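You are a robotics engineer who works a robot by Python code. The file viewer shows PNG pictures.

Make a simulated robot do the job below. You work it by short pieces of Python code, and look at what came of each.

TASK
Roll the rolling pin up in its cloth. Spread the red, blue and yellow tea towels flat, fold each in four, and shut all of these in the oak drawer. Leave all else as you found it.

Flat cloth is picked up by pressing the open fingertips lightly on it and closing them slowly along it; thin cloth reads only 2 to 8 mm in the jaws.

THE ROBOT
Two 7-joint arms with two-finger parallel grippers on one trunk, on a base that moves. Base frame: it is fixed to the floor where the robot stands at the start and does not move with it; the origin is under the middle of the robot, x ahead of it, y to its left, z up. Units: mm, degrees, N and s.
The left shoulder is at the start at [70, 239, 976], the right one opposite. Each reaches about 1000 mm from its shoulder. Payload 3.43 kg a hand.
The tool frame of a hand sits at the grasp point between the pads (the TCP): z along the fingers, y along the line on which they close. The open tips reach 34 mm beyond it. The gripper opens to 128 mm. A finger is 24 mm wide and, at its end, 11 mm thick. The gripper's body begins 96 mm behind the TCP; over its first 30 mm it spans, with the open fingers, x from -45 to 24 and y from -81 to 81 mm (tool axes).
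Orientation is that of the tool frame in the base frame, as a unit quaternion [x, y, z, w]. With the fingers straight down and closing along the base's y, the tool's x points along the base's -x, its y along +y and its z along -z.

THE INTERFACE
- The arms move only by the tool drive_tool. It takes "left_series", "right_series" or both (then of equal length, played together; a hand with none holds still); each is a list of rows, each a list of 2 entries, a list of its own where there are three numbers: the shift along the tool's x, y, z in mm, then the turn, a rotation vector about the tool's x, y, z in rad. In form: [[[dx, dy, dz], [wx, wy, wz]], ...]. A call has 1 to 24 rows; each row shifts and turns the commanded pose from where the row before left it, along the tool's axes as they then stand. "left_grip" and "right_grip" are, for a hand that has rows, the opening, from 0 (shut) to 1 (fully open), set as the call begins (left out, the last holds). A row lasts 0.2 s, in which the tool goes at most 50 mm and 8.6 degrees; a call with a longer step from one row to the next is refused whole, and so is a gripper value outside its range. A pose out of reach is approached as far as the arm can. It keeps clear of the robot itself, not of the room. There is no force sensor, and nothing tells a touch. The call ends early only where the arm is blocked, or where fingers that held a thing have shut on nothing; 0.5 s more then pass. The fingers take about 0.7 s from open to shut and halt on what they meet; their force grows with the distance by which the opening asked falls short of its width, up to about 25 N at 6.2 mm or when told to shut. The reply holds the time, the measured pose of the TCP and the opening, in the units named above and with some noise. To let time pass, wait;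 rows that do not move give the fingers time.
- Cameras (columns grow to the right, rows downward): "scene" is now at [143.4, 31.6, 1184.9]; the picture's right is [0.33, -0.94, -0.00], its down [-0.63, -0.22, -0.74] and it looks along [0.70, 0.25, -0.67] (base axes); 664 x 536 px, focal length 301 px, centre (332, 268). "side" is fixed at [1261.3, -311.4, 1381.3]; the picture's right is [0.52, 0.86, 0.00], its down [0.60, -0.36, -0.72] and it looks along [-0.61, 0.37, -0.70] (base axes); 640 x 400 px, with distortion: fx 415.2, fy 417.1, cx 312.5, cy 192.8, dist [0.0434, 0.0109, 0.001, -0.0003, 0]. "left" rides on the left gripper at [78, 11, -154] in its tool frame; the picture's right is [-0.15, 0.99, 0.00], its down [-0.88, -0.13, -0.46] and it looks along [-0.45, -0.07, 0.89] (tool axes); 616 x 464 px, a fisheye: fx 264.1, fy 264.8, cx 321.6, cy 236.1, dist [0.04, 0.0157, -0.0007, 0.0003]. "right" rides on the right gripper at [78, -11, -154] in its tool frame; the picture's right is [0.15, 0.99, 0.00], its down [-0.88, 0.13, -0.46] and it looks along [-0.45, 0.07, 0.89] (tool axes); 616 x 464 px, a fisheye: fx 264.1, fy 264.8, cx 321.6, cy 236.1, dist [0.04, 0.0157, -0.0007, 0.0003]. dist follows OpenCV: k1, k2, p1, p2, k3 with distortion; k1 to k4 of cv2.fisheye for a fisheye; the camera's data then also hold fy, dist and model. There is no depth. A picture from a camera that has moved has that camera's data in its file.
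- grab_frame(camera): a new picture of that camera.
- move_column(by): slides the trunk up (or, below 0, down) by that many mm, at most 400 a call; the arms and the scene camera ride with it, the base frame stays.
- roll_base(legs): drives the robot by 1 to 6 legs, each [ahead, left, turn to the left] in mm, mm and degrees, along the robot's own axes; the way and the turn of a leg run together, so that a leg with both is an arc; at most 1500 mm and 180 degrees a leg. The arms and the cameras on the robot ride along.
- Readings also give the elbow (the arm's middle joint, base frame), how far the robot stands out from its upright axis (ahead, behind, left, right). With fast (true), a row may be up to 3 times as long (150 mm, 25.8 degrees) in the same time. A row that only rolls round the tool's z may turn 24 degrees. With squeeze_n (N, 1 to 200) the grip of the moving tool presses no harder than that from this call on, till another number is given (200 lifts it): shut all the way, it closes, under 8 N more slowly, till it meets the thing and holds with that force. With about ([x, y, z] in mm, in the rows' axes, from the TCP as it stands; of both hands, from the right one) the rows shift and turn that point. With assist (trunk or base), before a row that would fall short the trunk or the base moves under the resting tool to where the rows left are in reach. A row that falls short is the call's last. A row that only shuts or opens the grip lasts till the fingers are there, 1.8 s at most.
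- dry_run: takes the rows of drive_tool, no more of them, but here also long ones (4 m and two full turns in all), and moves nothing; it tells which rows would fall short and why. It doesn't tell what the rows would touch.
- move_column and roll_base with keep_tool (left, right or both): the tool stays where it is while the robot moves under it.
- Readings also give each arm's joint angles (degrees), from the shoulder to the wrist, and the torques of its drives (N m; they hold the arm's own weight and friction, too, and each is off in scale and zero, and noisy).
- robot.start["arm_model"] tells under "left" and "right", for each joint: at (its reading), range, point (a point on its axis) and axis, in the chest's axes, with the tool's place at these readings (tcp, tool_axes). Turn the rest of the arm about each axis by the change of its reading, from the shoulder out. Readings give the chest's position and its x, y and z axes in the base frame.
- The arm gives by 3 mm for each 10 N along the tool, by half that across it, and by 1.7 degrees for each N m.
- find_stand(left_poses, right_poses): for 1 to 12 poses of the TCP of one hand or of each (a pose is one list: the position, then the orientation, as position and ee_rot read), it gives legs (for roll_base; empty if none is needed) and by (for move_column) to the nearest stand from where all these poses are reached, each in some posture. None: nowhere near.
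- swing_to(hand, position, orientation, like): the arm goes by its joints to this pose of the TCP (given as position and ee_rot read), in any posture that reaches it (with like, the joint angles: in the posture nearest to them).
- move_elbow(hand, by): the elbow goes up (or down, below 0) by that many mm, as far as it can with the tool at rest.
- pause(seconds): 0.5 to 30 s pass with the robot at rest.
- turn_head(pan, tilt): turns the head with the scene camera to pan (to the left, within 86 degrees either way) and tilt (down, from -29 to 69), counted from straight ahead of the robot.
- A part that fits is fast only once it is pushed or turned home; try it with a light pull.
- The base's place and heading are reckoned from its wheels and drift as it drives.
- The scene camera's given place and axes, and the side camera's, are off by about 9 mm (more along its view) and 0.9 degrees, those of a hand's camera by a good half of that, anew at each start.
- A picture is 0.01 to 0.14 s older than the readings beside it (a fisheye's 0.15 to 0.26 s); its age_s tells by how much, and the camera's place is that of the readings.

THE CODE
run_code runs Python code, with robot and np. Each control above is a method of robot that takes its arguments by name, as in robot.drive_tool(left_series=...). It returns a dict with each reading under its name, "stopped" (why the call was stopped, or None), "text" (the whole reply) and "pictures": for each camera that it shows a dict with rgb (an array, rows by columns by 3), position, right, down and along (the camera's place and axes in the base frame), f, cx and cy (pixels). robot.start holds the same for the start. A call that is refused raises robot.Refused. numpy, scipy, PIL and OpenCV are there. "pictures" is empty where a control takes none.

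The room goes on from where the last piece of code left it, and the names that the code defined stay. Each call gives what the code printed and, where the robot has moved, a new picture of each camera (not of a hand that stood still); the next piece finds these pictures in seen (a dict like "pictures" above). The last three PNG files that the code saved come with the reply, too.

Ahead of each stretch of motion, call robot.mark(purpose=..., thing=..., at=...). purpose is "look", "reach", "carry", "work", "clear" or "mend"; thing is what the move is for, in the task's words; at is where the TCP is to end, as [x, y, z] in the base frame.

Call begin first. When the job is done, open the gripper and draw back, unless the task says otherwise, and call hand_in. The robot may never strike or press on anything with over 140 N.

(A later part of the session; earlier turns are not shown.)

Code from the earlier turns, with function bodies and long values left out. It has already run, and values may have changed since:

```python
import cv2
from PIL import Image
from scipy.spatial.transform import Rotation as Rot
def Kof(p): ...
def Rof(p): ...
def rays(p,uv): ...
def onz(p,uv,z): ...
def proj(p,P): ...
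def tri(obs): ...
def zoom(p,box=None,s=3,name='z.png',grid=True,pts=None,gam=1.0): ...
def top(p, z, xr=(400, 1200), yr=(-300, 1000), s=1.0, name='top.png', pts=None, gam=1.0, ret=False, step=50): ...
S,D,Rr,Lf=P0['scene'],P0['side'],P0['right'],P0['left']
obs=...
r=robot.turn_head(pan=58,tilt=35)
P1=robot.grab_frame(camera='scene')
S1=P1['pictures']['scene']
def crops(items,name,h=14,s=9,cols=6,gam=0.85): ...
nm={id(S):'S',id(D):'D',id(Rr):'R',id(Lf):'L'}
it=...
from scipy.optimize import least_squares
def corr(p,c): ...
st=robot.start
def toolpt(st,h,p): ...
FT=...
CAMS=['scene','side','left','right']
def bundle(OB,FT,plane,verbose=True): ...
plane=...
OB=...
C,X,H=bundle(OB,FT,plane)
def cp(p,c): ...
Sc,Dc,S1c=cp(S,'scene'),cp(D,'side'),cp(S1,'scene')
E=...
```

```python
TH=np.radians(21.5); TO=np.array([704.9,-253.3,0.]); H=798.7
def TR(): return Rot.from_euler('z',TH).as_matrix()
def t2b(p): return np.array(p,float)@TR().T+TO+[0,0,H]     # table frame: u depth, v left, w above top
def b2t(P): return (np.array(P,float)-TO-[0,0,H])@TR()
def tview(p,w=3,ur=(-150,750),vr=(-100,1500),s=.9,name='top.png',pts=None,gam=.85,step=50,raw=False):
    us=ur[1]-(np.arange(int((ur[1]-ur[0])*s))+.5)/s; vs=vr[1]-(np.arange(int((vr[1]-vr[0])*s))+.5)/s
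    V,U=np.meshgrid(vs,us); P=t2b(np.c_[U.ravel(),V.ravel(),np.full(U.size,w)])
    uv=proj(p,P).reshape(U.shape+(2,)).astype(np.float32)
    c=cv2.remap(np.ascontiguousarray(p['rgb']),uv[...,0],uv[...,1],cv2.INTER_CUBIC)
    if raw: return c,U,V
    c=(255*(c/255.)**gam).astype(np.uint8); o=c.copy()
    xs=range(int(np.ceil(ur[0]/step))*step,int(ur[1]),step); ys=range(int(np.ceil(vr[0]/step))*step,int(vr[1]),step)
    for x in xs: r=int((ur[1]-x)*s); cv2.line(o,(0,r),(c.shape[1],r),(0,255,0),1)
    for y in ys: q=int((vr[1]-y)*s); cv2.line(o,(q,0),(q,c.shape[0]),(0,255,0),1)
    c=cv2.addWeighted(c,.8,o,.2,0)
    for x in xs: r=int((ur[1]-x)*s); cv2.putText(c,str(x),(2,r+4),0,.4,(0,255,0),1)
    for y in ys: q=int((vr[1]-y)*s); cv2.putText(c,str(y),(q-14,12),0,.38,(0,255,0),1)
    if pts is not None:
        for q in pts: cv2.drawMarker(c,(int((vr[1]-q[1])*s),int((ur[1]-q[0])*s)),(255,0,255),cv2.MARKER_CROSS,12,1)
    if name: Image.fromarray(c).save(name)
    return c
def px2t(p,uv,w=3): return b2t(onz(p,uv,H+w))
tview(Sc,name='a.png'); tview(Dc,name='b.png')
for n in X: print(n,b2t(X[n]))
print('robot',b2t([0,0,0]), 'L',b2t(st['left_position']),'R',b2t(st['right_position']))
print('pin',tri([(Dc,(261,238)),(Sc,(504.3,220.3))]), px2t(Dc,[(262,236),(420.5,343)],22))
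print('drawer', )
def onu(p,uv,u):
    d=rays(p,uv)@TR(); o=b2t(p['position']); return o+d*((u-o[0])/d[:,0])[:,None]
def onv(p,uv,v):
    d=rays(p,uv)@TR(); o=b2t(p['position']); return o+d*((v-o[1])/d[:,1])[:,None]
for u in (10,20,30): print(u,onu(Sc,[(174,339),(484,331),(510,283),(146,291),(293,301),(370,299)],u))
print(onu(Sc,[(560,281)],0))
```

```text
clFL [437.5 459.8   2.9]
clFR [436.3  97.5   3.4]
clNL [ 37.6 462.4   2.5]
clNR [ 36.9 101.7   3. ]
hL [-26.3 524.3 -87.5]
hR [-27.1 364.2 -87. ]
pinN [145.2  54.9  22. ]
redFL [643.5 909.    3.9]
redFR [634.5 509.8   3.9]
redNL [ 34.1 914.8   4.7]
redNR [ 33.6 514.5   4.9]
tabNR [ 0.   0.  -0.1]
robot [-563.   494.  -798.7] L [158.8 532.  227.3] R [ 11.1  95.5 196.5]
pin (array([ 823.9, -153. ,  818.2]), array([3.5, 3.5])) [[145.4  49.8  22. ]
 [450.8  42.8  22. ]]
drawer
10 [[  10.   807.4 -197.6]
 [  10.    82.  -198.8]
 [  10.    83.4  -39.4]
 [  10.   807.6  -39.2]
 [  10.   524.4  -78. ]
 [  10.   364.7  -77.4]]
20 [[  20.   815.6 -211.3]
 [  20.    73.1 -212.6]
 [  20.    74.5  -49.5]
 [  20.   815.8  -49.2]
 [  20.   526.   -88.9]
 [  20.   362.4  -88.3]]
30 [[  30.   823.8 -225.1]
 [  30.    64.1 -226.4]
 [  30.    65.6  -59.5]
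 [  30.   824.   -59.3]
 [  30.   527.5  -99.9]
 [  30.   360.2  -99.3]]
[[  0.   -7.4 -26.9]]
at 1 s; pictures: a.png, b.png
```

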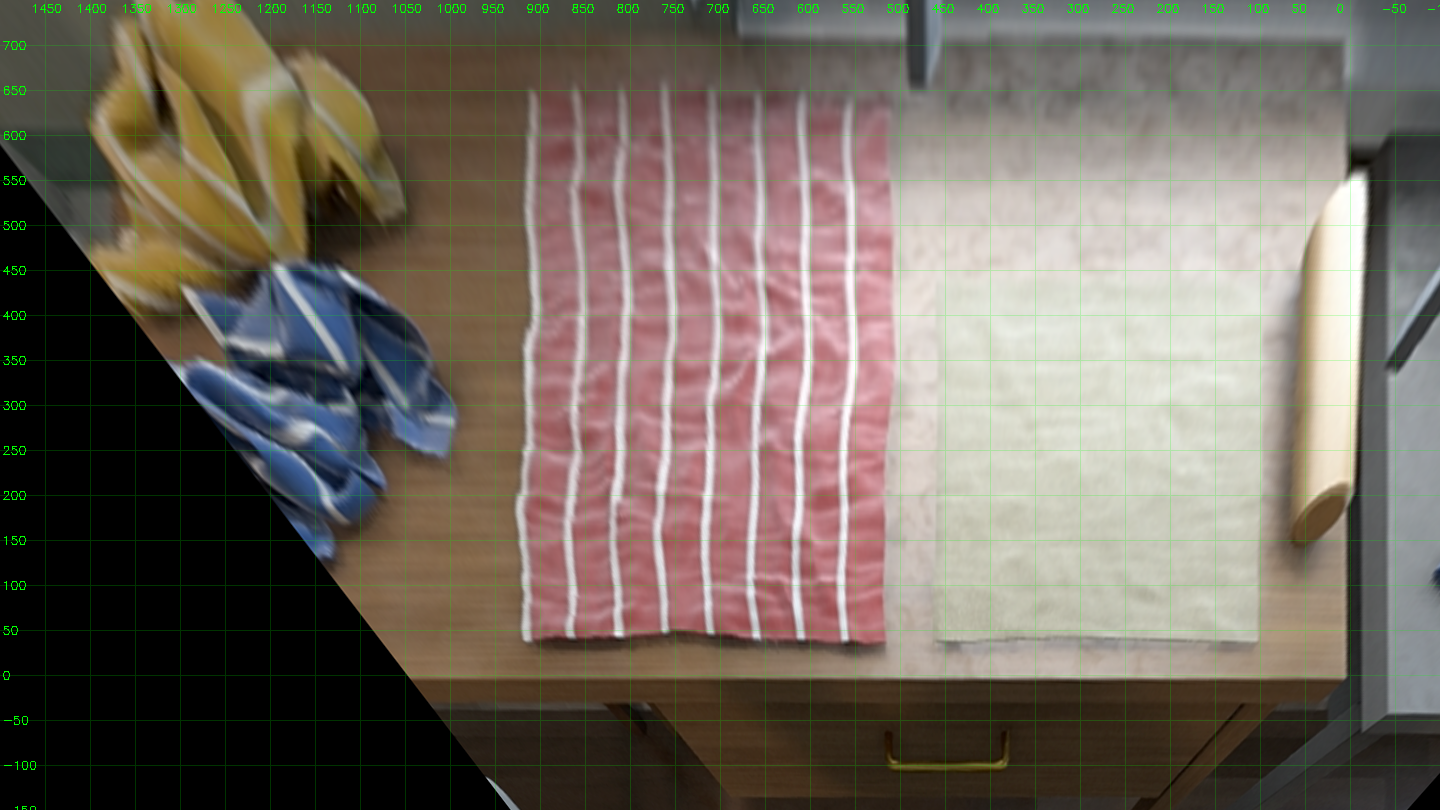

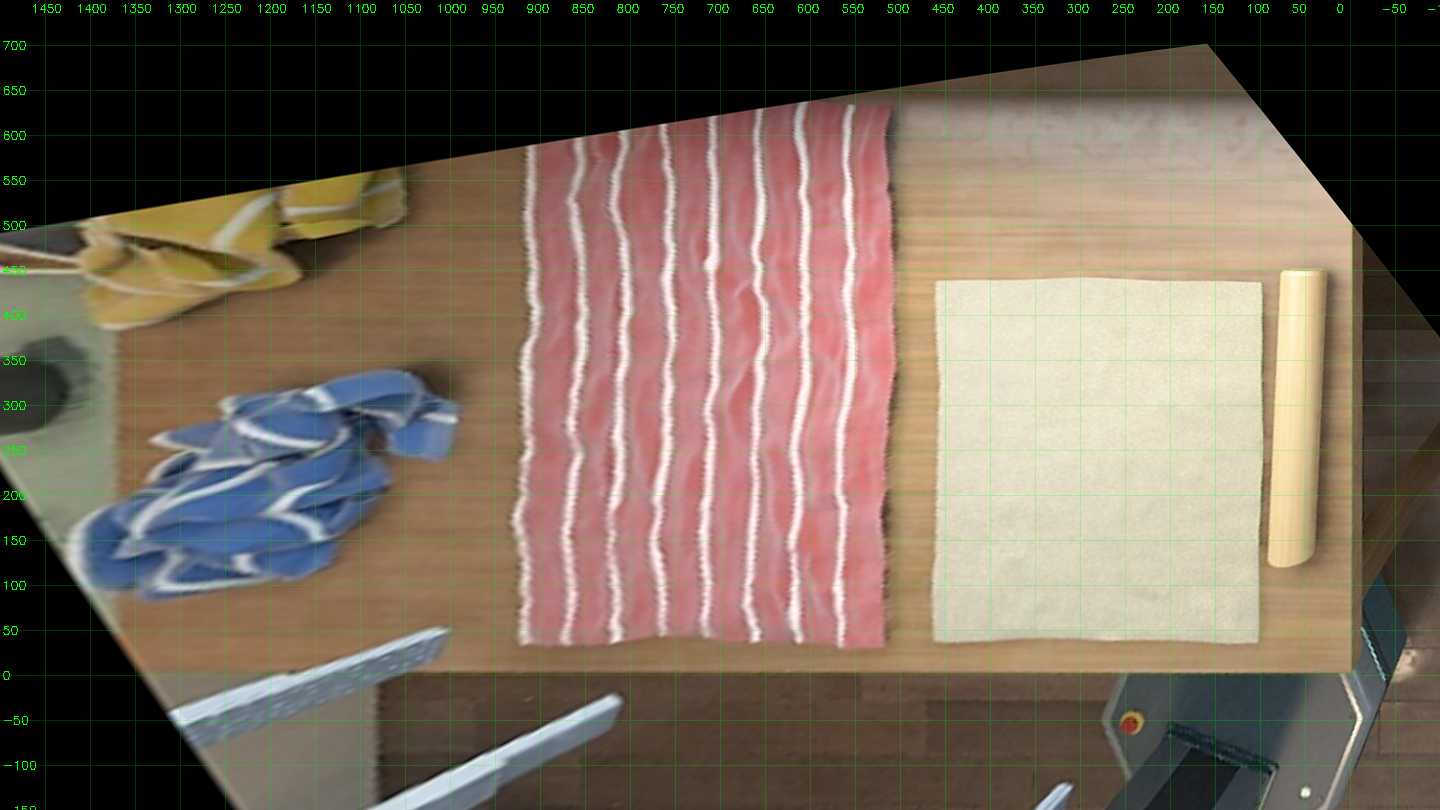

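```python
AM=robot.start['arm_model']
def fk(h,q,full=False):
    m=AM[h]; R=np.eye(3); t=np.zeros(3); pts=[];ax=[]
    for i in range(7):
        a=np.array(m['axis'][i]); a=a/np.linalg.norm(a); p=np.array(m['point'][i])
        pts.append(R@p+t); ax.append(R@a)
        Ri=Rot.from_rotvec(a*np.radians(q[i]-m['at'][i])).as_matrix()
        t=R@(p-Ri@p)+t; R=R@Ri
    T=R@np.array(m['tcp'])+t; A=R@np.array(m['tool_axes']).T
    return (T,A,np.array(pts),np.array(ax)) if full else (T,A)
def ik(h,P,A,q0,it=60,mar=4):
    q=np.array(q0,float); rg=np.array(AM[h]['range']); lo=rg[:,0]+mar; hi=rg[:,1]-mar; mid=rg.mean(1); w=(rg[:,1]-rg[:,0])/2
    for k in range(it):
        T,B,pts,ax=fk(h,q,True)
        e=np.r_[P-T,300*Rot.from_matrix(A@B.T).as_rotvec()]
        J=np.vstack([np.cross(ax,T-pts).T,300*ax.T])
        n=np.linalg.norm(e)
        if n<.3 and k>3: break
        if n>80: e=e*80/n
        Ji=J.T@np.linalg.inv(J@J.T+100*np.eye(6))
        dq=Ji@e+(np.eye(7)-Ji@J)@(-.15*((q-mid)/w)**5)
        q=np.clip(q+np.degrees(dq),lo,hi)
    T,B=fk(h,q)
    return q,np.linalg.norm(P-T),np.degrees(Rot.from_matrix(A@B.T).magnitude())
DOWN=Rot.from_quat([0,1,0,0])
def ori(yaw=0,pitch=0,roll=0):
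    # table frame. yaw about vertical (0: closing along v, camera towards robot); pitch>0: fingers tip towards the tool's -x side (ahead at yaw 0); roll>0: fingers tip to the tool's +y side
    return Rot.from_euler('z',yaw,degrees=True)*Rot.from_euler('y',-pitch,degrees=True)*Rot.from_euler('x',roll,degrees=True)*DOWN
print(ori(0,75).as_matrix().round(2)); print(ori(0,0,20).as_matrix().round(2))
def sim(h,stand,poses,q0,cz=976.2,show=True):
    # stand=(u,v,heading) in table frame
    Rz=Rot.from_euler('z',stand[2],degrees=True); out=[];q=np.array(q0,float)
    for p,o in poses:
        Pc=Rz.inv().apply(np.array(p,float)-[stand[0],stand[1],0])-[4.5,.5,cz-H]
        q,e,a=ik(h,Pc,(Rz.inv()*o).as_matrix(),q,it=120)
        pts=fk(h,q,True)[2]; el=Rz.apply(pts[3]+[4.5,.5,cz-H])+[stand[0],stand[1],0]
        out.append((q.copy(),e,a,el))
        if show: print(h,np.round(p),q.round(0),round(e,1),round(a,1),'elbow',el.round(0))
    return out
qL=st['left_joint angles']; qR=st['right_joint angles']
for h,q in(('left',qL),('right',qR)): 
    T,A,pts,ax=fk(h,q,True); print(np.linalg.norm(pts[3]-pts[1]),np.linalg.norm(pts[5]-pts[3]),np.linalg.norm(T-pts[5]))
for stand in [(-450,280,0)]:
  for cz in (976,1100):
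    print(stand,cz)
    sim('right',stand,[((296,48,40),ori(0)),((160,280,40),ori(90)),((50,170,34),ori(90)),((190,170,90),ori(90)),((150,280,70),ori(0,40)),((150,280,70),ori(0,75)),((300,280,50),ori(0,75)),((500,280,50),ori(0,75))],qR,cz)
    sim('left',stand,[((50,390,34),ori(-90)),((190,390,90),ori(-90)),((150,280,70),ori(0,40)),((150,280,70),ori(0,75)),((300,280,50),ori(0,75)),((500,280,50),ori(0,75))],qL,cz)
```

```text
[[-0.3  0.   1. ]
 [ 0.   1.   0. ]
 [-1.   0.  -0.3]]
[[-1.   0.   0. ]
 [ 0.   0.9  0.3]
 [ 0.   0.3 -0.9]]
429.63876533032766 338.142529120488 236.00686430661182
429.6691992937034 338.23169598267106 236.0076693650898
(-450, 280, 0) 976
right [296  48  40] [ 106.   26. -108.   65.  -72.   87. -144.] 0.0 0.0 elbow [   4. -122.  282.]
right [160 280  40] [  97.   14.  -86.   88.  -83.   96. -168.] 0.2 27.5 elbow [ 39. -34. 237.]
right [ 50 170  34] [  94.   32.  -80.  118.  -81.   99. -168.] 0.1 15.2 elbow [  -1. -159.  211.]
right [190 170  90] [ 101.   25.  -84.   87.  -81.  101. -168.] 0.3 38.4 elbow [  14. -111.  257.]
right [150 280  70] [ 105.   17.  -94.  119. -117.   91.  -78.] 0.1 0.0 elbow [ 25. -56. 283.]
right [150 280  70] [ 106.    9. -115.  131. -154.  107.  -55.] 0.2 0.0 elbow [ 34.   1. 286.]
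right [300 280  50] [ 105.   11. -120.  106. -159.   82.  -61.] 0.0 0.0 elbow [ 35. -13. 275.]
right [500 280  50] [  98.    2. -120.   60. -155.   49.  -75.] 0.1 0.0 elbow [ 47.  52. 220.]
left [ 50 390  34] [ 111.   32. -102.  118.  106.  -82.   -7.] 0.0 0.0 elbow [-22. 718. 309.]
left [190 390  90] [ 110.   25. -100.   87.  109.  -90.  -29.] 0.0 0.0 elbow [ -1. 669. 314.]
left [150 280  70] [ 113.   16. -104.  119.   67.  -82.  106.] 0.0 0.0 elbow [  9. 606. 339.]
left [150 280  70] [ 109.    8. -118.  131.   28. -105.  129.] 0.1 0.0 elbow [ 29. 549. 307.]
left [300 280  50] [ 103.   12. -117.  106.   20.  -83.  116.] 0.2 0.0 elbow [ 37. 582. 260.]
left [500 280  50] [  93.    4. -111.   60.   21.  -51.   98.] 0.2 0.0 elbow [ 49. 521. 193.]
(-450, 280, 0) 1100
right [296  48  40] [  97.   27. -110.   67.  -77.   78. -143.] 0.1 0.0 elbow [  14. -127.  341.]
right [160 280  40] [  92.   15.  -97.   90.  -88.   84. -168.] 0.2 26.8 elbow [ 43. -35. 312.]
right [ 50 170  34] [  95.   32. -102.  119.  -91.   80. -168.] 0.1 15.1 elbow [  -1. -159.  331.]
right [190 170  90] [  94.   26.  -93.   91.  -86.   89. -168.] 0.3 37.1 elbow [  17. -121.  329.]
right [150 280  70] [  91.   17. -100.  119. -132.   91.  -74.] 0.1 0.0 elbow [ 40. -51. 306.]
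right [150 280  70] [ 101.   -1. -134.  125. -160.  105.  -37.] 0.1 0.0 elbow [ 44.  70. 366.]
right [300 280  50] [ 100.    2. -136.  100. -160.   80.  -44.] 17.1 4.2 elbow [ 46.  46. 354.]
right [500 280  50] [  88.   -3. -129.   51. -160.   45.  -62.] 8.9 3.1 elbow [ 46.  84. 270.]
left [ 50 390  34] [ 100.   31. -109.  119.   91.  -74.   -3.] 0.0 0.0 elbow [ -0. 712. 361.]
left [190 390  90] [ 101.   25. -104.   91.  100.  -81.  -26.] 0.0 0.0 elbow [ 14. 675. 372.]
left [150 280  70] [  93.   16. -102.  119.   48.  -89.  107.] 0.0 0.0 elbow [ 40. 609. 319.]
left [150 280  70] [  87.   10. -118.  125.    7. -110.  120.] 0.2 0.0 elbow [ 46. 564. 266.]
left [300 280  50] [  84.   13. -114.  100.    4.  -84.  113.] 0.2 0.0 elbow [ 41. 587. 249.]
left [500 280  50] [  80.    2. -106.   51.    6.  -48.  102.] 0.1 0.0 elbow [ 41. 503. 218.]
at 1 s; pictures: none, as the robot has not moved
```

```python
from scipy.interpolate import PchipInterpolator, CubicSpline
from scipy.spatial.transform import Slerp, RotationSpline
TH0,TO0=TH,TO.copy()
def toT(p,name):
    q=corr(p,C[name]); th,to=(TH0,TO0) if name=='side' else (TH,TO)
    R=Rot.from_euler('z',th).as_matrix()
    q['position']=(q['position']-to-[0,0,H])@R
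    for k in('right','down','along'): q[k]=q[k]@R
    q['raw']=p; q['name']=name
    return q
def cam(name,n=1):
    ps=[robot.grab_frame(camera=name)['pictures'][name] for _ in range(n)]
    p=dict(ps[-1])
    if n>1: p['rgb']=np.mean([x['rgb'] for x in ps],0).astype(np.uint8)
    return toT(p,name)
def tv(p,w=3,ur=(-100,750),vr=(-50,1450),s=.9,name='a.png',pts=None,gam=.85,step=50,raw=False):
    us=ur[1]-(np.arange(int((ur[1]-ur[0])*s))+.5)/s; vs=vr[1]-(np.arange(int((vr[1]-vr[0])*s))+.5)/s
    V,U=np.meshgrid(vs,us); P=np.c_[U.ravel(),V.ravel(),np.full(U.size,w)]
    uv=proj(p,P).reshape(U.shape+(2,)).astype(np.float32)
    c=cv2.remap(np.ascontiguousarray(p['rgb']),uv[...,0],uv[...,1],cv2.INTER_CUBIC)
    if raw: return c,U,V
    c=(255*(c/255.)**gam).astype(np.uint8); o=c.copy()
    xs=range(int(np.ceil(ur[0]/step))*step,int(ur[1]),step); ys=range(int(np.ceil(vr[0]/step))*step,int(vr[1]),step)
    for x in xs: r=int((ur[1]-x)*s); cv2.line(o,(0,r),(c.shape[1],r),(0,255,0),1)
    for y in ys: q=int((vr[1]-y)*s); cv2.line(o,(q,0),(q,c.shape[0]),(0,255,0),1)
    c=cv2.addWeighted(c,.8,o,.2,0)
    for x in xs: r=int((ur[1]-x)*s); cv2.putText(c,str(x),(2,r+4),0,.4,(0,255,0),1)
    for y in ys: q=int((vr[1]-y)*s); cv2.putText(c,str(y),(q-14,12),0,.38,(0,255,0),1)
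    if pts is not None:
        for q in pts: cv2.drawMarker(c,(int((vr[1]-q[1])*s),int((ur[1]-q[0])*s)),(255,0,255),cv2.MARKER_CROSS,12,1)
    if name: Image.fromarray(c).save(name)
    return c
LAST=r
def RT(): return Rot.from_euler('z',TH)
def meas(h,r=None):
    r=r or LAST
    return b2t(r[h+'_position']), RT().inv()*Rot.from_quat(r[h+'_ee_rot'])
def stand(r=None):
    r=r or LAST; x,y,a=r['robot x, y, heading']; p=b2t([x,y,0]); return np.array([p[0],p[1],a-np.degrees(TH)])
CMD={}
def sync(hs=('left','right')):
    for h in hs: CMD[h]=(np.array(LAST[h+'_position'],float),Rot.from_quat(LAST[h+'_ee_rot']))
sync()
def cmd(h): return b2t(CMD[h][0]), RT().inv()*CMD[h][1]
def tipof(p,o): return np.array(p)+o.apply([0,0,34])
def K(tip,o): return (np.array(tip,float)-o.apply([0,0,34]),o)   # pose from the fingertip midpoint
def show(hs=('left','right')):
    r=LAST
    if r.get('stopped'): print('STOPPED',r['stopped'])
    for h in hs:
        p,o=meas(h); pc,oc=cmd(h)
        print(h,'tip',tipof(p,o),'err',p-pc,np.degrees((o*oc.inv()).as_rotvec()),'gap',r[h+'_finger_gap'],'q',np.round(r[h+'_joint angles']).astype(int).tolist(),'tq',r[h+'_joint torques'])
    print('stand',stand(),'chest',r['chest position'],'t',r['time_s'])
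def dense(start,keys,ts,N=400):
    P=np.array([start[0]]+[k[0] for k in keys]); Os=[start[1]]+[k[1] for k in keys]
    s=np.linspace(0,1,N+1); pos=PchipInterpolator(ts,P)(s)
    sl=Slerp(ts,Rot.from_quat([o.as_quat() for o in Os]))(s)
    return pos,sl
def plan(keys,v=42,w=7.5,acc=.45,n=None,end_v=None):
    # keys: {hand:[(pos,ori),...]} same count per hand; returns {hand:[(pos,ori)] per row}
    hs=list(keys); m=len(keys[hs[0]]); seg=np.zeros(m)
    for h in hs:
        ks=[cmd(h)]+list(keys[h])
        for i in range(m): seg[i]=max(seg[i],np.linalg.norm(np.array(ks[i+1][0])-ks[i][0])/v,np.degrees((ks[i][1].inv()*ks[i+1][1]).magnitude())/w,1e-3)
    ts=np.r_[0,np.cumsum(seg)]/seg.sum(); N=600
    Dn={h:dense(cmd(h),keys[h],ts,N) for h in hs}
    c=np.zeros(N)
    for h in hs:
        p,o=Dn[h]; c=np.maximum(c,np.maximum(np.linalg.norm(np.diff(p,axis=0),axis=1)/v,np.degrees((o[:-1].inv()*o[1:]).magnitude())/w))
    c+=1e-9; L=np.r_[0,np.cumsum(c)]; T=L[-1]
    for k in range(n or 1,400):
        i=np.arange(k); sp=np.minimum(1,np.minimum((i+1)*acc,(k-i)*(end_v or acc)))
        if sp.sum()>=T: break
    at=np.cumsum(sp)/sp.sum()*T; s=np.interp(at,L,np.arange(N+1))
    out={}
    for h in hs:
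        p,o=Dn[h]; ss=np.clip(s,0,N); oo=Slerp(np.arange(N+1),o)(ss)
        out[h]=[(np.array([np.interp(x,np.arange(N+1),p[:,j]) for j in range(3)]),oo[i]) for i,x in enumerate(ss)]
    return out
def rows_of(h,poses):
    p0,o0=cmd(h); R=[]
    for p,o in poses:
        R.append([o0.inv().apply(p-p0).tolist(),(o0.inv()*o).as_rotvec().tolist()]); p0,o0=p,o
    return R
def play(pl,gl=None,gr=None,quiet=False,**kw):
    global LAST
    n=len(next(iter(pl.values()))); parts=int(np.ceil(n/24)); cut=[round(n*i/parts) for i in range(parts+1)]
    for a,b in zip(cut[:-1],cut[1:]):
        args={h+'_series':rows_of(h,pl[h][a:b]) for h in pl}
        if gl is not None: args['left_grip']=gl/128
        if gr is not None: args['right_grip']=gr/128
        LAST=robot.drive_tool(**args,**kw)
        for h in pl: CMD[h]=(t2b(pl[h][b-1][0]),RT()*pl[h][b-1][1])
        if LAST['stopped']:
            print(LAST['text'].split('\n')[0]); show(tuple(pl)); sync(tuple(pl)); raise RuntimeError('stopped: '+str(LAST['stopped']))
    if not quiet: print(n,'rows'); show(tuple(pl))
def keysof(L,R):
    k={}
    if L is not None: k['left']=L
    if R is not None: k['right']=R
    return k
def go(L=None,R=None,gl=None,gr=None,v=42,w=7.5,n=None,acc=.45,end_v=None,quiet=False,**kw):
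    play(plan(keysof(L,R),v,w,acc,n,end_v),gl,gr,quiet,**kw)
def dry(L=None,R=None,**kw):
    pl=plan(keysof(L,R),**kw); n=len(next(iter(pl.values()))); idx=sorted(set(np.linspace(0,n-1,min(n,24)).round().astype(int)))
    r=robot.dry_run(**{h+'_series':rows_of(h,[pl[h][i] for i in idx]) for h in pl}); print(n,'rows;',r['text'])
def grip(gl=None,gr=None,n=1,quiet=False,**kw):
    play({h:[cmd(h)]*n for h,g in(('left',gl),('right',gr)) if g is not None},gl,gr,quiet,**kw)
def mark(purpose,thing,tip): robot.mark(purpose=purpose,thing=thing,at=[round(float(x),1) for x in t2b(tip)])
def legto(u,v,a):
    s=stand(); d=Rot.from_euler('z',-s[2],degrees=True).apply([u-s[0],v-s[1],0]); return [float(d[0]),float(d[1]),float(a-s[2])]
for stn in [(-450,280,0),(-450,380,0)]:
    print(stn)
    sim('right',stn,[((296,48,40),ori(0)),((185,280,40),ori(-90)),((70,170,34),ori(-90)),((220,170,90),ori(-90)),((150,280,100),ori(-135,-40)),((160,280,70),ori(-180,-75)),((300,280,50),ori(-180,-75)),((520,280,50),ori(-180,-75)),((440,280,50),ori(-90))],qR)
    sim('left',stn,[((70,390,34),ori(-90)),((220,390,90),ori(-90))],qL)
print(stand(),legto(-450,330,0))
zoom(D,(230,200,450,370),6,'a.png')
```

```text
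(-450, 280, 0)
right [296  48  40] [ 106.   26. -108.   65.  -72.   87. -144.] 0.0 0.0 elbow [   4. -122.  282.]
right [185 280  40] [ 112.   11. -110.   82.  -66.   79.  -25.] 0.0 0.0 elbow [ 19. -10. 330.]
right [ 70 170  34] [ 117.   30. -110.  114.  -71.   75.  -12.] 0.0 0.0 elbow [ -30. -144.  345.]
right [220 170  90] [ 113.   21. -107.   80.  -67.   86.  -36.] 0.0 0.0 elbow [ -0. -87. 334.]
right [150 280 100] [ 117.   30. -108.  118. -102.   47.   53.] 0.1 0.0 elbow [ -34. -150.  348.]
right [160 280  70] [ 103.   11. -112.  129. -157.  107.  120.] 0.1 0.0 elbow [ 38. -14. 261.]
right [300 280  50] [ 103.   12. -117.  106. -160.   83.  116.] 2.2 0.6 elbow [ 37. -23. 258.]
right [520 280  50] [  95.    1. -116.   52. -155.   45.  100.] 0.0 0.0 elbow [ 48.  63. 200.]
right [440 280  50] [  95.  -19. -100.    6.  -80.  104. -103.] 148.2 38.8 elbow [ 13. 210. 210.]
left [ 70 390  34] [ 110.   31. -102.  114.  106.  -82.  -10.] 0.0 0.0 elbow [-19. 714. 306.]
left [220 390  90] [ 109.   22. -100.   80.  108.  -91.  -34.] 0.0 0.0 elbow [  7. 652. 309.]
(-450, 380, 0)
right [296  48  40] [ 106.   34. -108.   63.  -74.   89. -154.] 0.0 0.0 elbow [-20. -73. 273.]
right [185 280  40] [ 112.   23. -110.   90.  -69.   80.  -28.] 0.0 0.0 elbow [ -0.   1. 322.]
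right [ 70 170  34] [ 116.   43. -110.  117.  -74.   80.  -21.] 0.0 0.0 elbow [ -77. -131.  317.]
right [220 170  90] [ 113.   32. -107.   83.  -70.   89.  -42.] 0.0 0.0 elbow [-28. -60. 321.]
right [150 280 100] [ 114.   45. -104.  122.  -97.   51.   38.] 0.0 0.0 elbow [ -81. -141.  304.]
right [160 280  70] [ 108.   25. -120.  138. -160.  101.  122.] 9.7 2.4 elbow [  7. -12. 285.]
right [300 280  50] [ 102.   26. -117.  114. -160.   79.  112.] 26.3 6.5 elbow [ 11. -23. 249.]
right [520 280  50] [  93.   14. -110.   62. -160.   45.   97.] 4.8 1.7 elbow [ 43.  66. 193.]
right [440 280  50] [ 98.  -1. -94.  38. -83.  97. -84.] 144.3 33.1 elbow [ 43. 183. 239.]
left [ 70 390  34] [ 109.   18. -100.  107.  107.  -81.   -4.] 0.0 0.0 elbow [ 16. 721. 311.]
left [220 390  90] [108.  11. -98.  72. 109. -91. -30.] 0.0 0.0 elbow [ 27. 667. 308.]
[-563.1  493.7  -21.6] [165.45997341709176, -110.59914105892221, 21.6]
at 1 s; pictures: a.png
```

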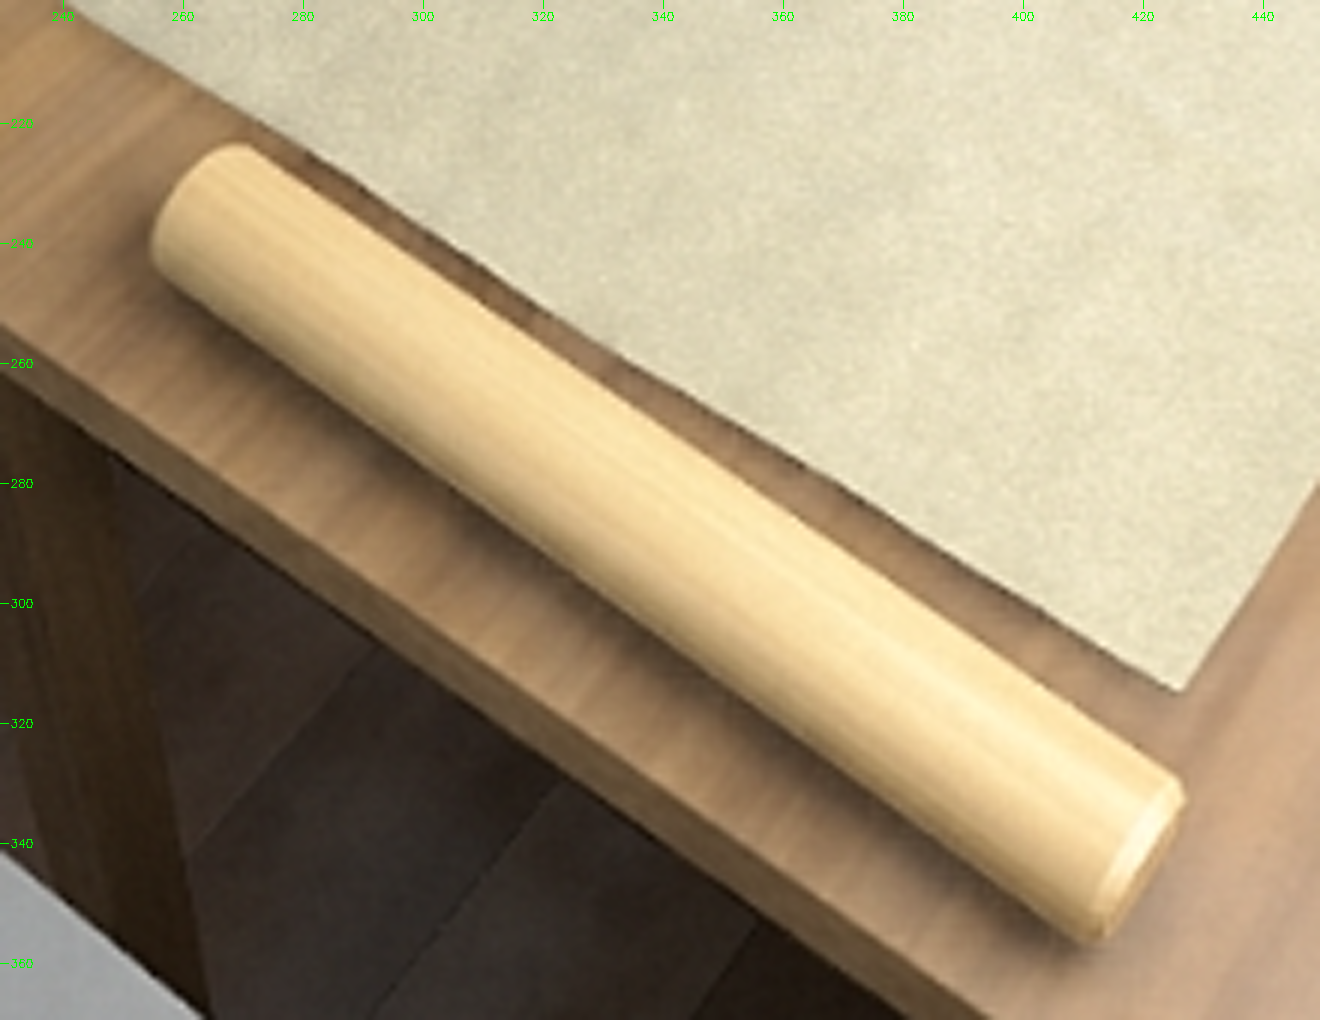

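```python
DT=toT(D,'side'); ST=toT(S,'scene')
sil=[(272.5,224.3),(425,329),(256,244),(410,357),(348,276),(330,298.5)]
def f(x):
    a=np.array([150,x[0],x[2]]);b=np.array([450,x[1],x[2]]);d=(b-a)/np.linalg.norm(b-a)
    return [abs(np.dot(DT['position']-a,np.cross(d,r_))/np.linalg.norm(np.cross(d,r_)))-x[2] for r_ in rays(DT,sil)]
so=least_squares(f,[50,45,22]); print(so.x,so.fun)
ang=np.linspace(0,2*np.pi,24); pv=lambda u:so.x[0]+(so.x[1]-so.x[0])*(u-150)/300; rr=so.x[2]
pts=np.vstack([proj(DT,np.c_[np.full(24,u),pv(u)+(rr-2)*np.cos(ang),rr+(rr-2)*np.sin(ang)]) for u in(146,446)])
zoom(D,(230,200,450,370),5,'b.png',pts=pts)
mark('reach','rolling pin',(296,50,170))
LAST=robot.roll_base(legs=[legto(-450,270,0)]); sync(); show()
LAST=robot.turn_head(pan=0,tilt=40)
s2=cam('scene',2); d2=cam('side',2)
tv(s2,0,ur=(-100,750),vr=(-200,1100),s=1.0,name='a.png')
```

```text
[55.  40.2 21.9] [ 0.2 -0.1 -0.  -0.3 -0.   0.4]
left tip [245.2 600.9 193.5] err [0. 0. 0.] [0. 0. 0.] gap 128.0 q [130, 35, -115, 74, 120, -98, 34] tq [25.82, -7.13, 8.65, -2.38, -0.05, 0.09, 0.04]
right tip [270.  140.8 162.9] err [0. 0. 0.] [0. 0. 0.] gap 128.0 q [121, 23, -106, 71, -62, 97, -134] tq [28.35, -0.73, 9.03, -3.89, -0.18, 0.32, 0.0]
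stand [-411.2  295.7    0.3] chest [217.3, -124.9, 976.1] t 3.9
at 6 s; pictures: scene, right, left, side, b.png, a.png
```

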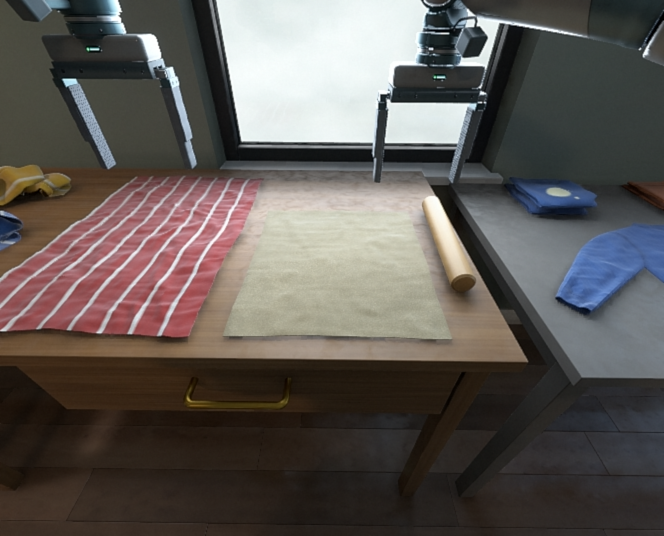

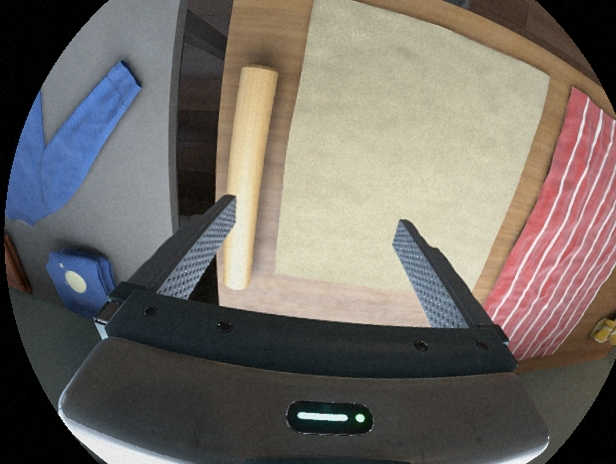

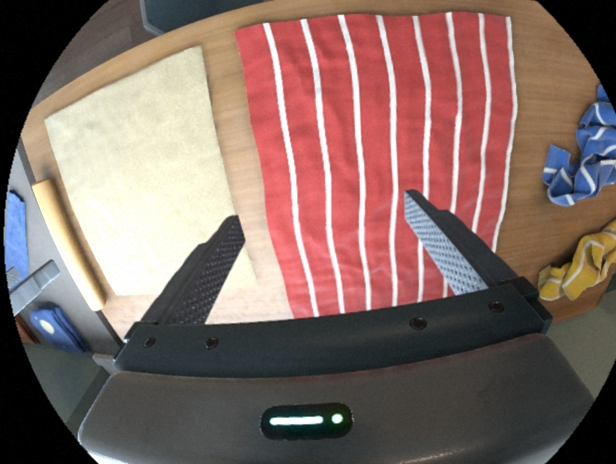

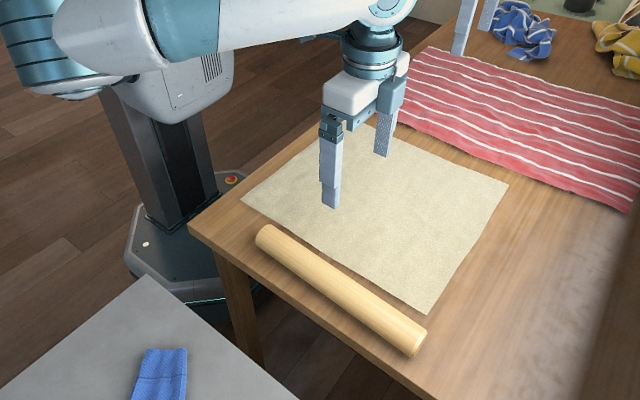

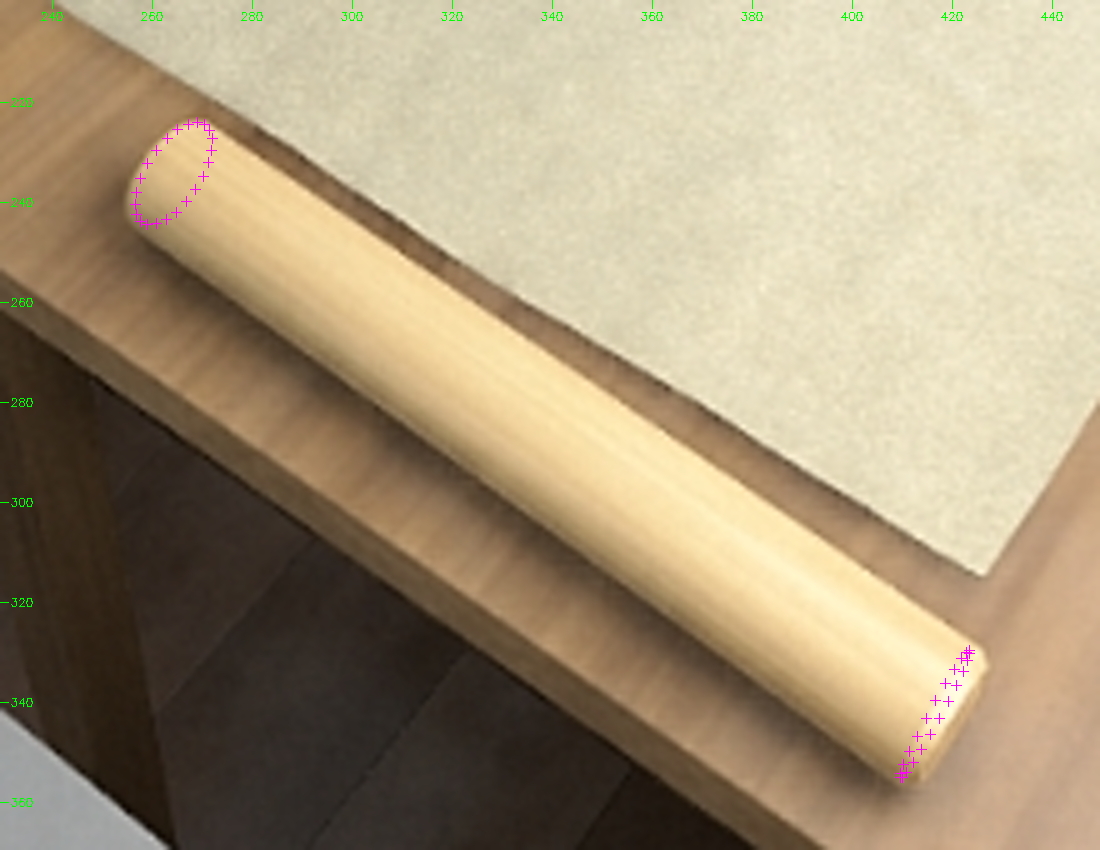

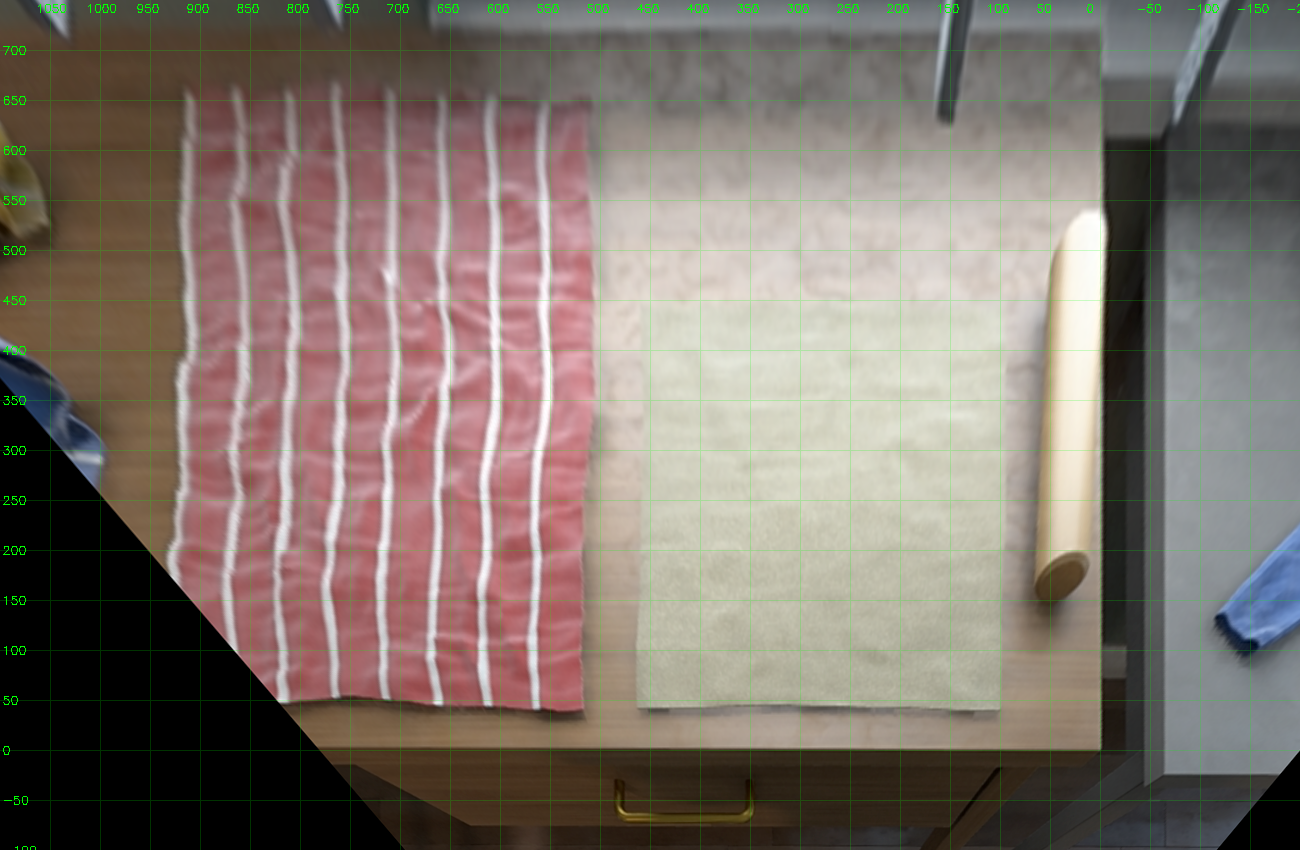

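```python
def legto(u,v,a):
    s=stand(); th=a-s[2]; d=Rot.from_euler('z',-s[2]-th/2,degrees=True).apply([u-s[0],v-s[1],0])/np.sinc(np.radians(th)/2/np.pi)
    return [float(d[0]),float(d[1]),float(th)]
l2=cam('left',3); r2=cam('right',3)
XT={n:b2t(X[n]) for n in X}
it=[]
for nme,p in(('S',s2),('L',l2),('R',r2)):
    for n in('tabNR','clNR','clNL','clFR','clFL','redNR','redNL'):
        u,v=proj(p,XT[n])[0]
        if 3<u<p['rgb'].shape[1]-3 and 3<v<p['rgb'].shape[0]-3: it.append((n+nme,p,(round(u,1),round(v,1))))
crops(it,'a.png',s=8,cols=6)
pts=np.vstack([proj(r2,np.c_[np.full(24,u),pv(u)+(rr-2)*np.cos(ang),rr+(rr-2)*np.sin(ang)]) for u in(146,450)])
zoom(r2,(200,40,320,310),4,'b.png',pts=pts)
zoom(l2,(500,60,616,330),4,'c.png')
```

```text
at 6 s; pictures: a.png, b.png, c.png
```

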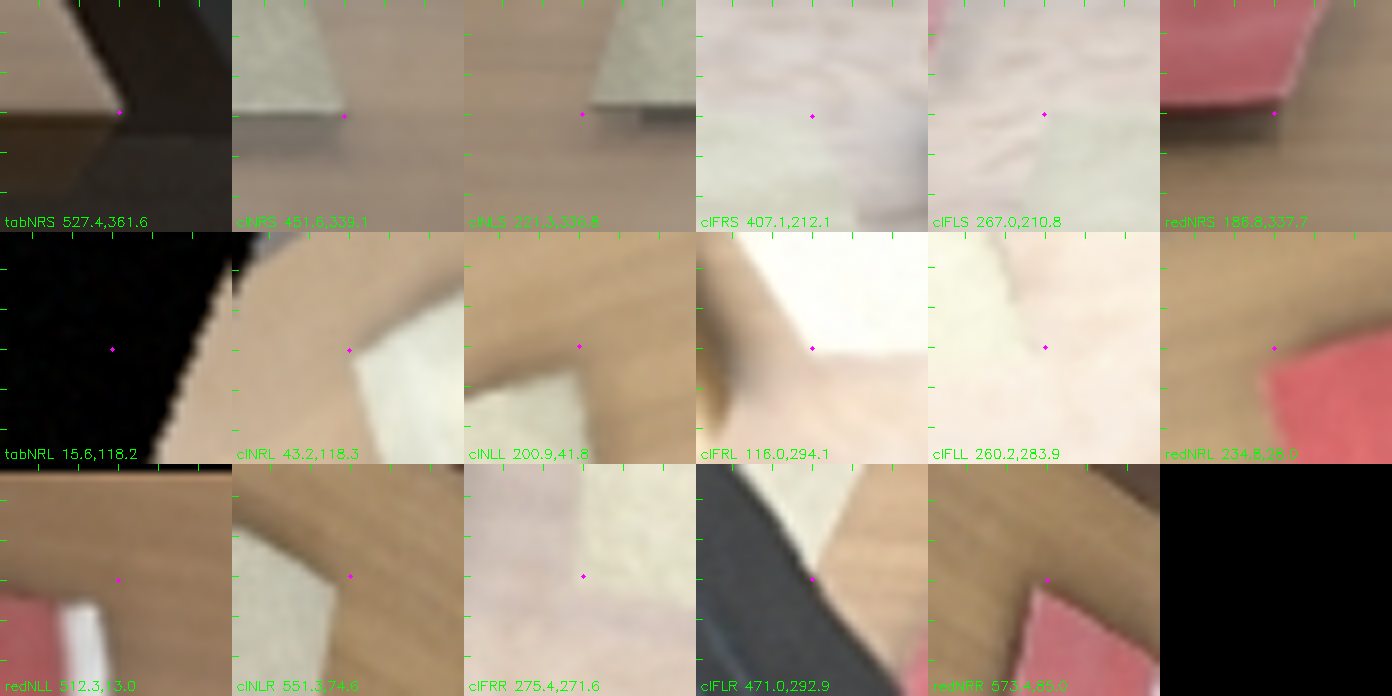

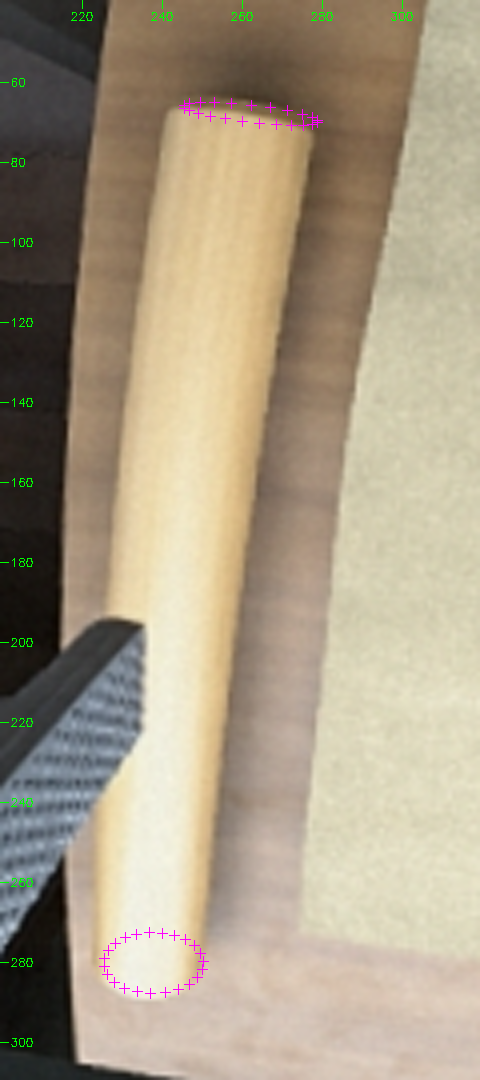

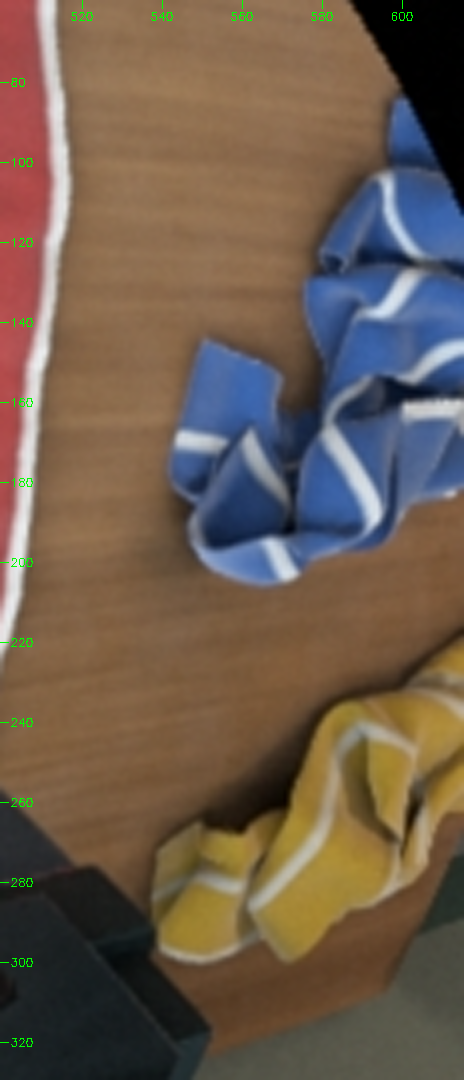

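```python
def off(p,n,du,dv):
    u,v=proj(p,XT[n])[0]; return (n,p['name'],p['raw'],(u+du,v+dv),1)
OB2=[o+(0,) for o in OB]+[off(s2,'tabNR',.7,.1),off(s2,'clNR',.2,-.5),off(s2,'clNL',.9,-1.2),off(s2,'redNR',1.7,-2),
 off(l2,'clNR',.3,1),off(l2,'clNL',-.3,2.8),off(l2,'clFR',-.5,.7),off(l2,'clFL',-1.5,1.8),off(l2,'redNR',-1.3,2.7),off(l2,'redNL',-2.7,2.9),
 off(r2,'clNL',-1.5,1.2),off(r2,'clFR',-.8,1),off(r2,'redNR',-1.4,.6)]
def shift(p,o,c0):
    q=dict(p); R=Rot.from_euler('z',o[2],degrees=True); q['position']=R.apply(np.array(p['position'])-c0)+c0+[o[0],o[1],0]
    for k in('right','down','along'): q[k]=R.apply(p[k])
    return q
c0=np.array(LAST['chest position'])*[1,1,0]
names=sorted(X)
def res(x):
    Cc={c:x[6*i:6*i+6] for i,c in enumerate(CAMS)}; h=x[24]; od=x[25:28]; XX=dict(zip(names,x[28:].reshape(-1,3))); r=[]
    for n,c,p,uv,k in OB2:
        q=corr(p,Cc[c]); q=shift(q,od,c0) if k else q
        r+=list((proj(q,XX[n])[0]-uv)/0.5)
    for c,p,P,uv in FT: r+=list((proj(corr(p,Cc[c]),P)[0]-uv)/1.0)
    for n,(dz,sg) in plane.items(): r.append((XX[n][2]-h-dz)/sg)
    for c in CAMS:
        k=1 if c in('scene','side') else .55
        r+=list(Cc[c][:3]/(np.array([5,5,8])*k))+list(Cc[c][3:]/(.55*k))
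    r+=list(od/[4,4,.4])
    return np.array(r)
so2=least_squares(res,np.r_[np.concatenate([C[c] for c in CAMS]),H,0,0,0,np.concatenate([X[n] for n in names])],loss='soft_l1',f_scale=2)
x=so2.x; C={c:x[6*i:6*i+6] for i,c in enumerate(CAMS)}; X=dict(zip(names,x[28:].reshape(-1,3))); od=x[25:28]
print('h',x[24],np.sqrt(np.linalg.inv(so2.jac.T@so2.jac)[24,24]),'odo',od.round(2).tolist())
for c in C: print(c,C[c][:3],np.round(C[c][3:],2).tolist())
print(res(x)[:2*len(OB2)]*.5)
H=float(x[24]); TO0=np.r_[X['tabNR'][:2],0]
Ri=Rot.from_euler('z',-od[2],degrees=True); TO=Ri.apply(TO0-c0-[od[0],od[1],0])+c0; TH=TH0-np.radians(od[2])
XT={n:(X[n]-TO0-[0,0,H])@Rot.from_euler('z',TH0).as_matrix() for n in X}
for n in XT: print(n,XT[n])
DT=toT(D,'side'); so=least_squares(f,[50,45,22]); print(so.x)
r2=toT(r2['raw'],'right')|{'rgb':r2['rgb']}
print(onz(r2,[(259.5,68),(237,281.5)],22))
```

```text
h 798.2652149898877 0.9080242021908587 odo [-2.03, -0.44, 0.19]
scene [11.1 -2.6  4.8] [0.58, 0.09, -0.28]
side [-4.2  0.5 -1.9] [-0.65, -0.06, -0.04]
left [-1.1 -0.6  2.3] [0.26, -0.07, 0.22]
right [ 1.9 -2.4 -2.6] [0.44, 0.68, -0.14]
[-0.1 -0.1 -0.2 -0.   0.   0.  -0.4 -0.2  0.1  0.2  0.1  0.1  0.4 -0.1  0.1  0.2 -0.4  0.4  0.1  0.2  0.1 -0.2  0.2  0.  -1.4 -0.4 -0.3  0.1 -0.
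 -0.3  0.   0.2  0.3 -0.1  0.1 -0.2  0.3  0.  -0.2  0.4  0.6  0.1 -0.2  0.2  0.5 -0.1  0.1 -0.2  0.3  0.3  0.2  0.2 -0.1 -0.2 -0.1 -0.1 -0.3 -0.4
 -0.4 -0.2 -0.5 -0.2 -0.   0.8 -0.2  0.4  0.3 -0.2  0.2  0.  -0.2  0.   0.  -0.3  0.3  0.   0.2 -0.2 -0.2  0.4 -0.2  0.  -0.2 -0.2  0.2  0.1  0.1
 -0.2  0.2  0.   0.3 -0.   0.  -0.  -0.3 -0.1  0.1  0.4]
clFL [438.2 459.6   3.4]
clFR [436.9  98.5   3.4]
clNL [ 37.9 462.5   2.6]
clNR [ 37.1 101.9   3. ]
hL [-26.3 523.9 -86.5]
hR [-27.3 364.  -85.9]
pinN [145.2  54.9  22.3]
redFL [645.  909.8   3.9]
redFR [635.  510.3   4.2]
redNL [ 34.1 913.8   5. ]
redNR [ 33.7 514.1   5.5]
tabNR [ 0.   0.  -0.2]
[55.2 40.8 21.9]
[[144.7  53.8  22. ]
 [452.   41.5  22. ]]
at 6 s; pictures: none, as the robot has not moved
```

```python
sync()
mark('reach','rolling pin',(298,47.7,41))
go(L=[K((200,570,170),ori(-30)),K((170,550,150),ori(-55))],R=[K((296,52,80),ori(-2.5)),K((298,47.7,7),ori(-2.5))],gr=80,gl=50)
grip(gr=0)
```

```text
9 rows
left tip [168.9 549.4 151.2] err [-1.1 -0.7  1.2] [ 0.1 -0.1  0.1] gap 49.8 q [127, 41, -107, 96, 118, -95, -3] tq [24.32, -6.67, 9.1, -2.76, 0.07, -0.17, 0.07]
right tip [297.   47.7   7.7] err [-1.  -0.   0.7] [0.  0.  0.2] gap 80.4 q [110, 33, -110, 77, -72, 86, -137] tq [29.16, -1.94, 9.53, -2.47, -0.13, 0.29, -0.02]
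stand [-412.8  295.8    0.5] chest [217.6, -125.3, 975.3] t 8.8
1 rows
right tip [297.2  47.3   7.7] err [-0.8 -0.4  0.7] [0.  0.1 0.3] gap 43.7 q [110, 33, -110, 77, -72, 86, -137] tq [28.9, -2.12, 9.19, -2.9, -0.36, 0.59, 0.05]
stand [-412.8  295.8    0.5] chest [217.6, -125.2, 975.3] t 10.3
at 10 s; pictures: scene, right, left, side
```

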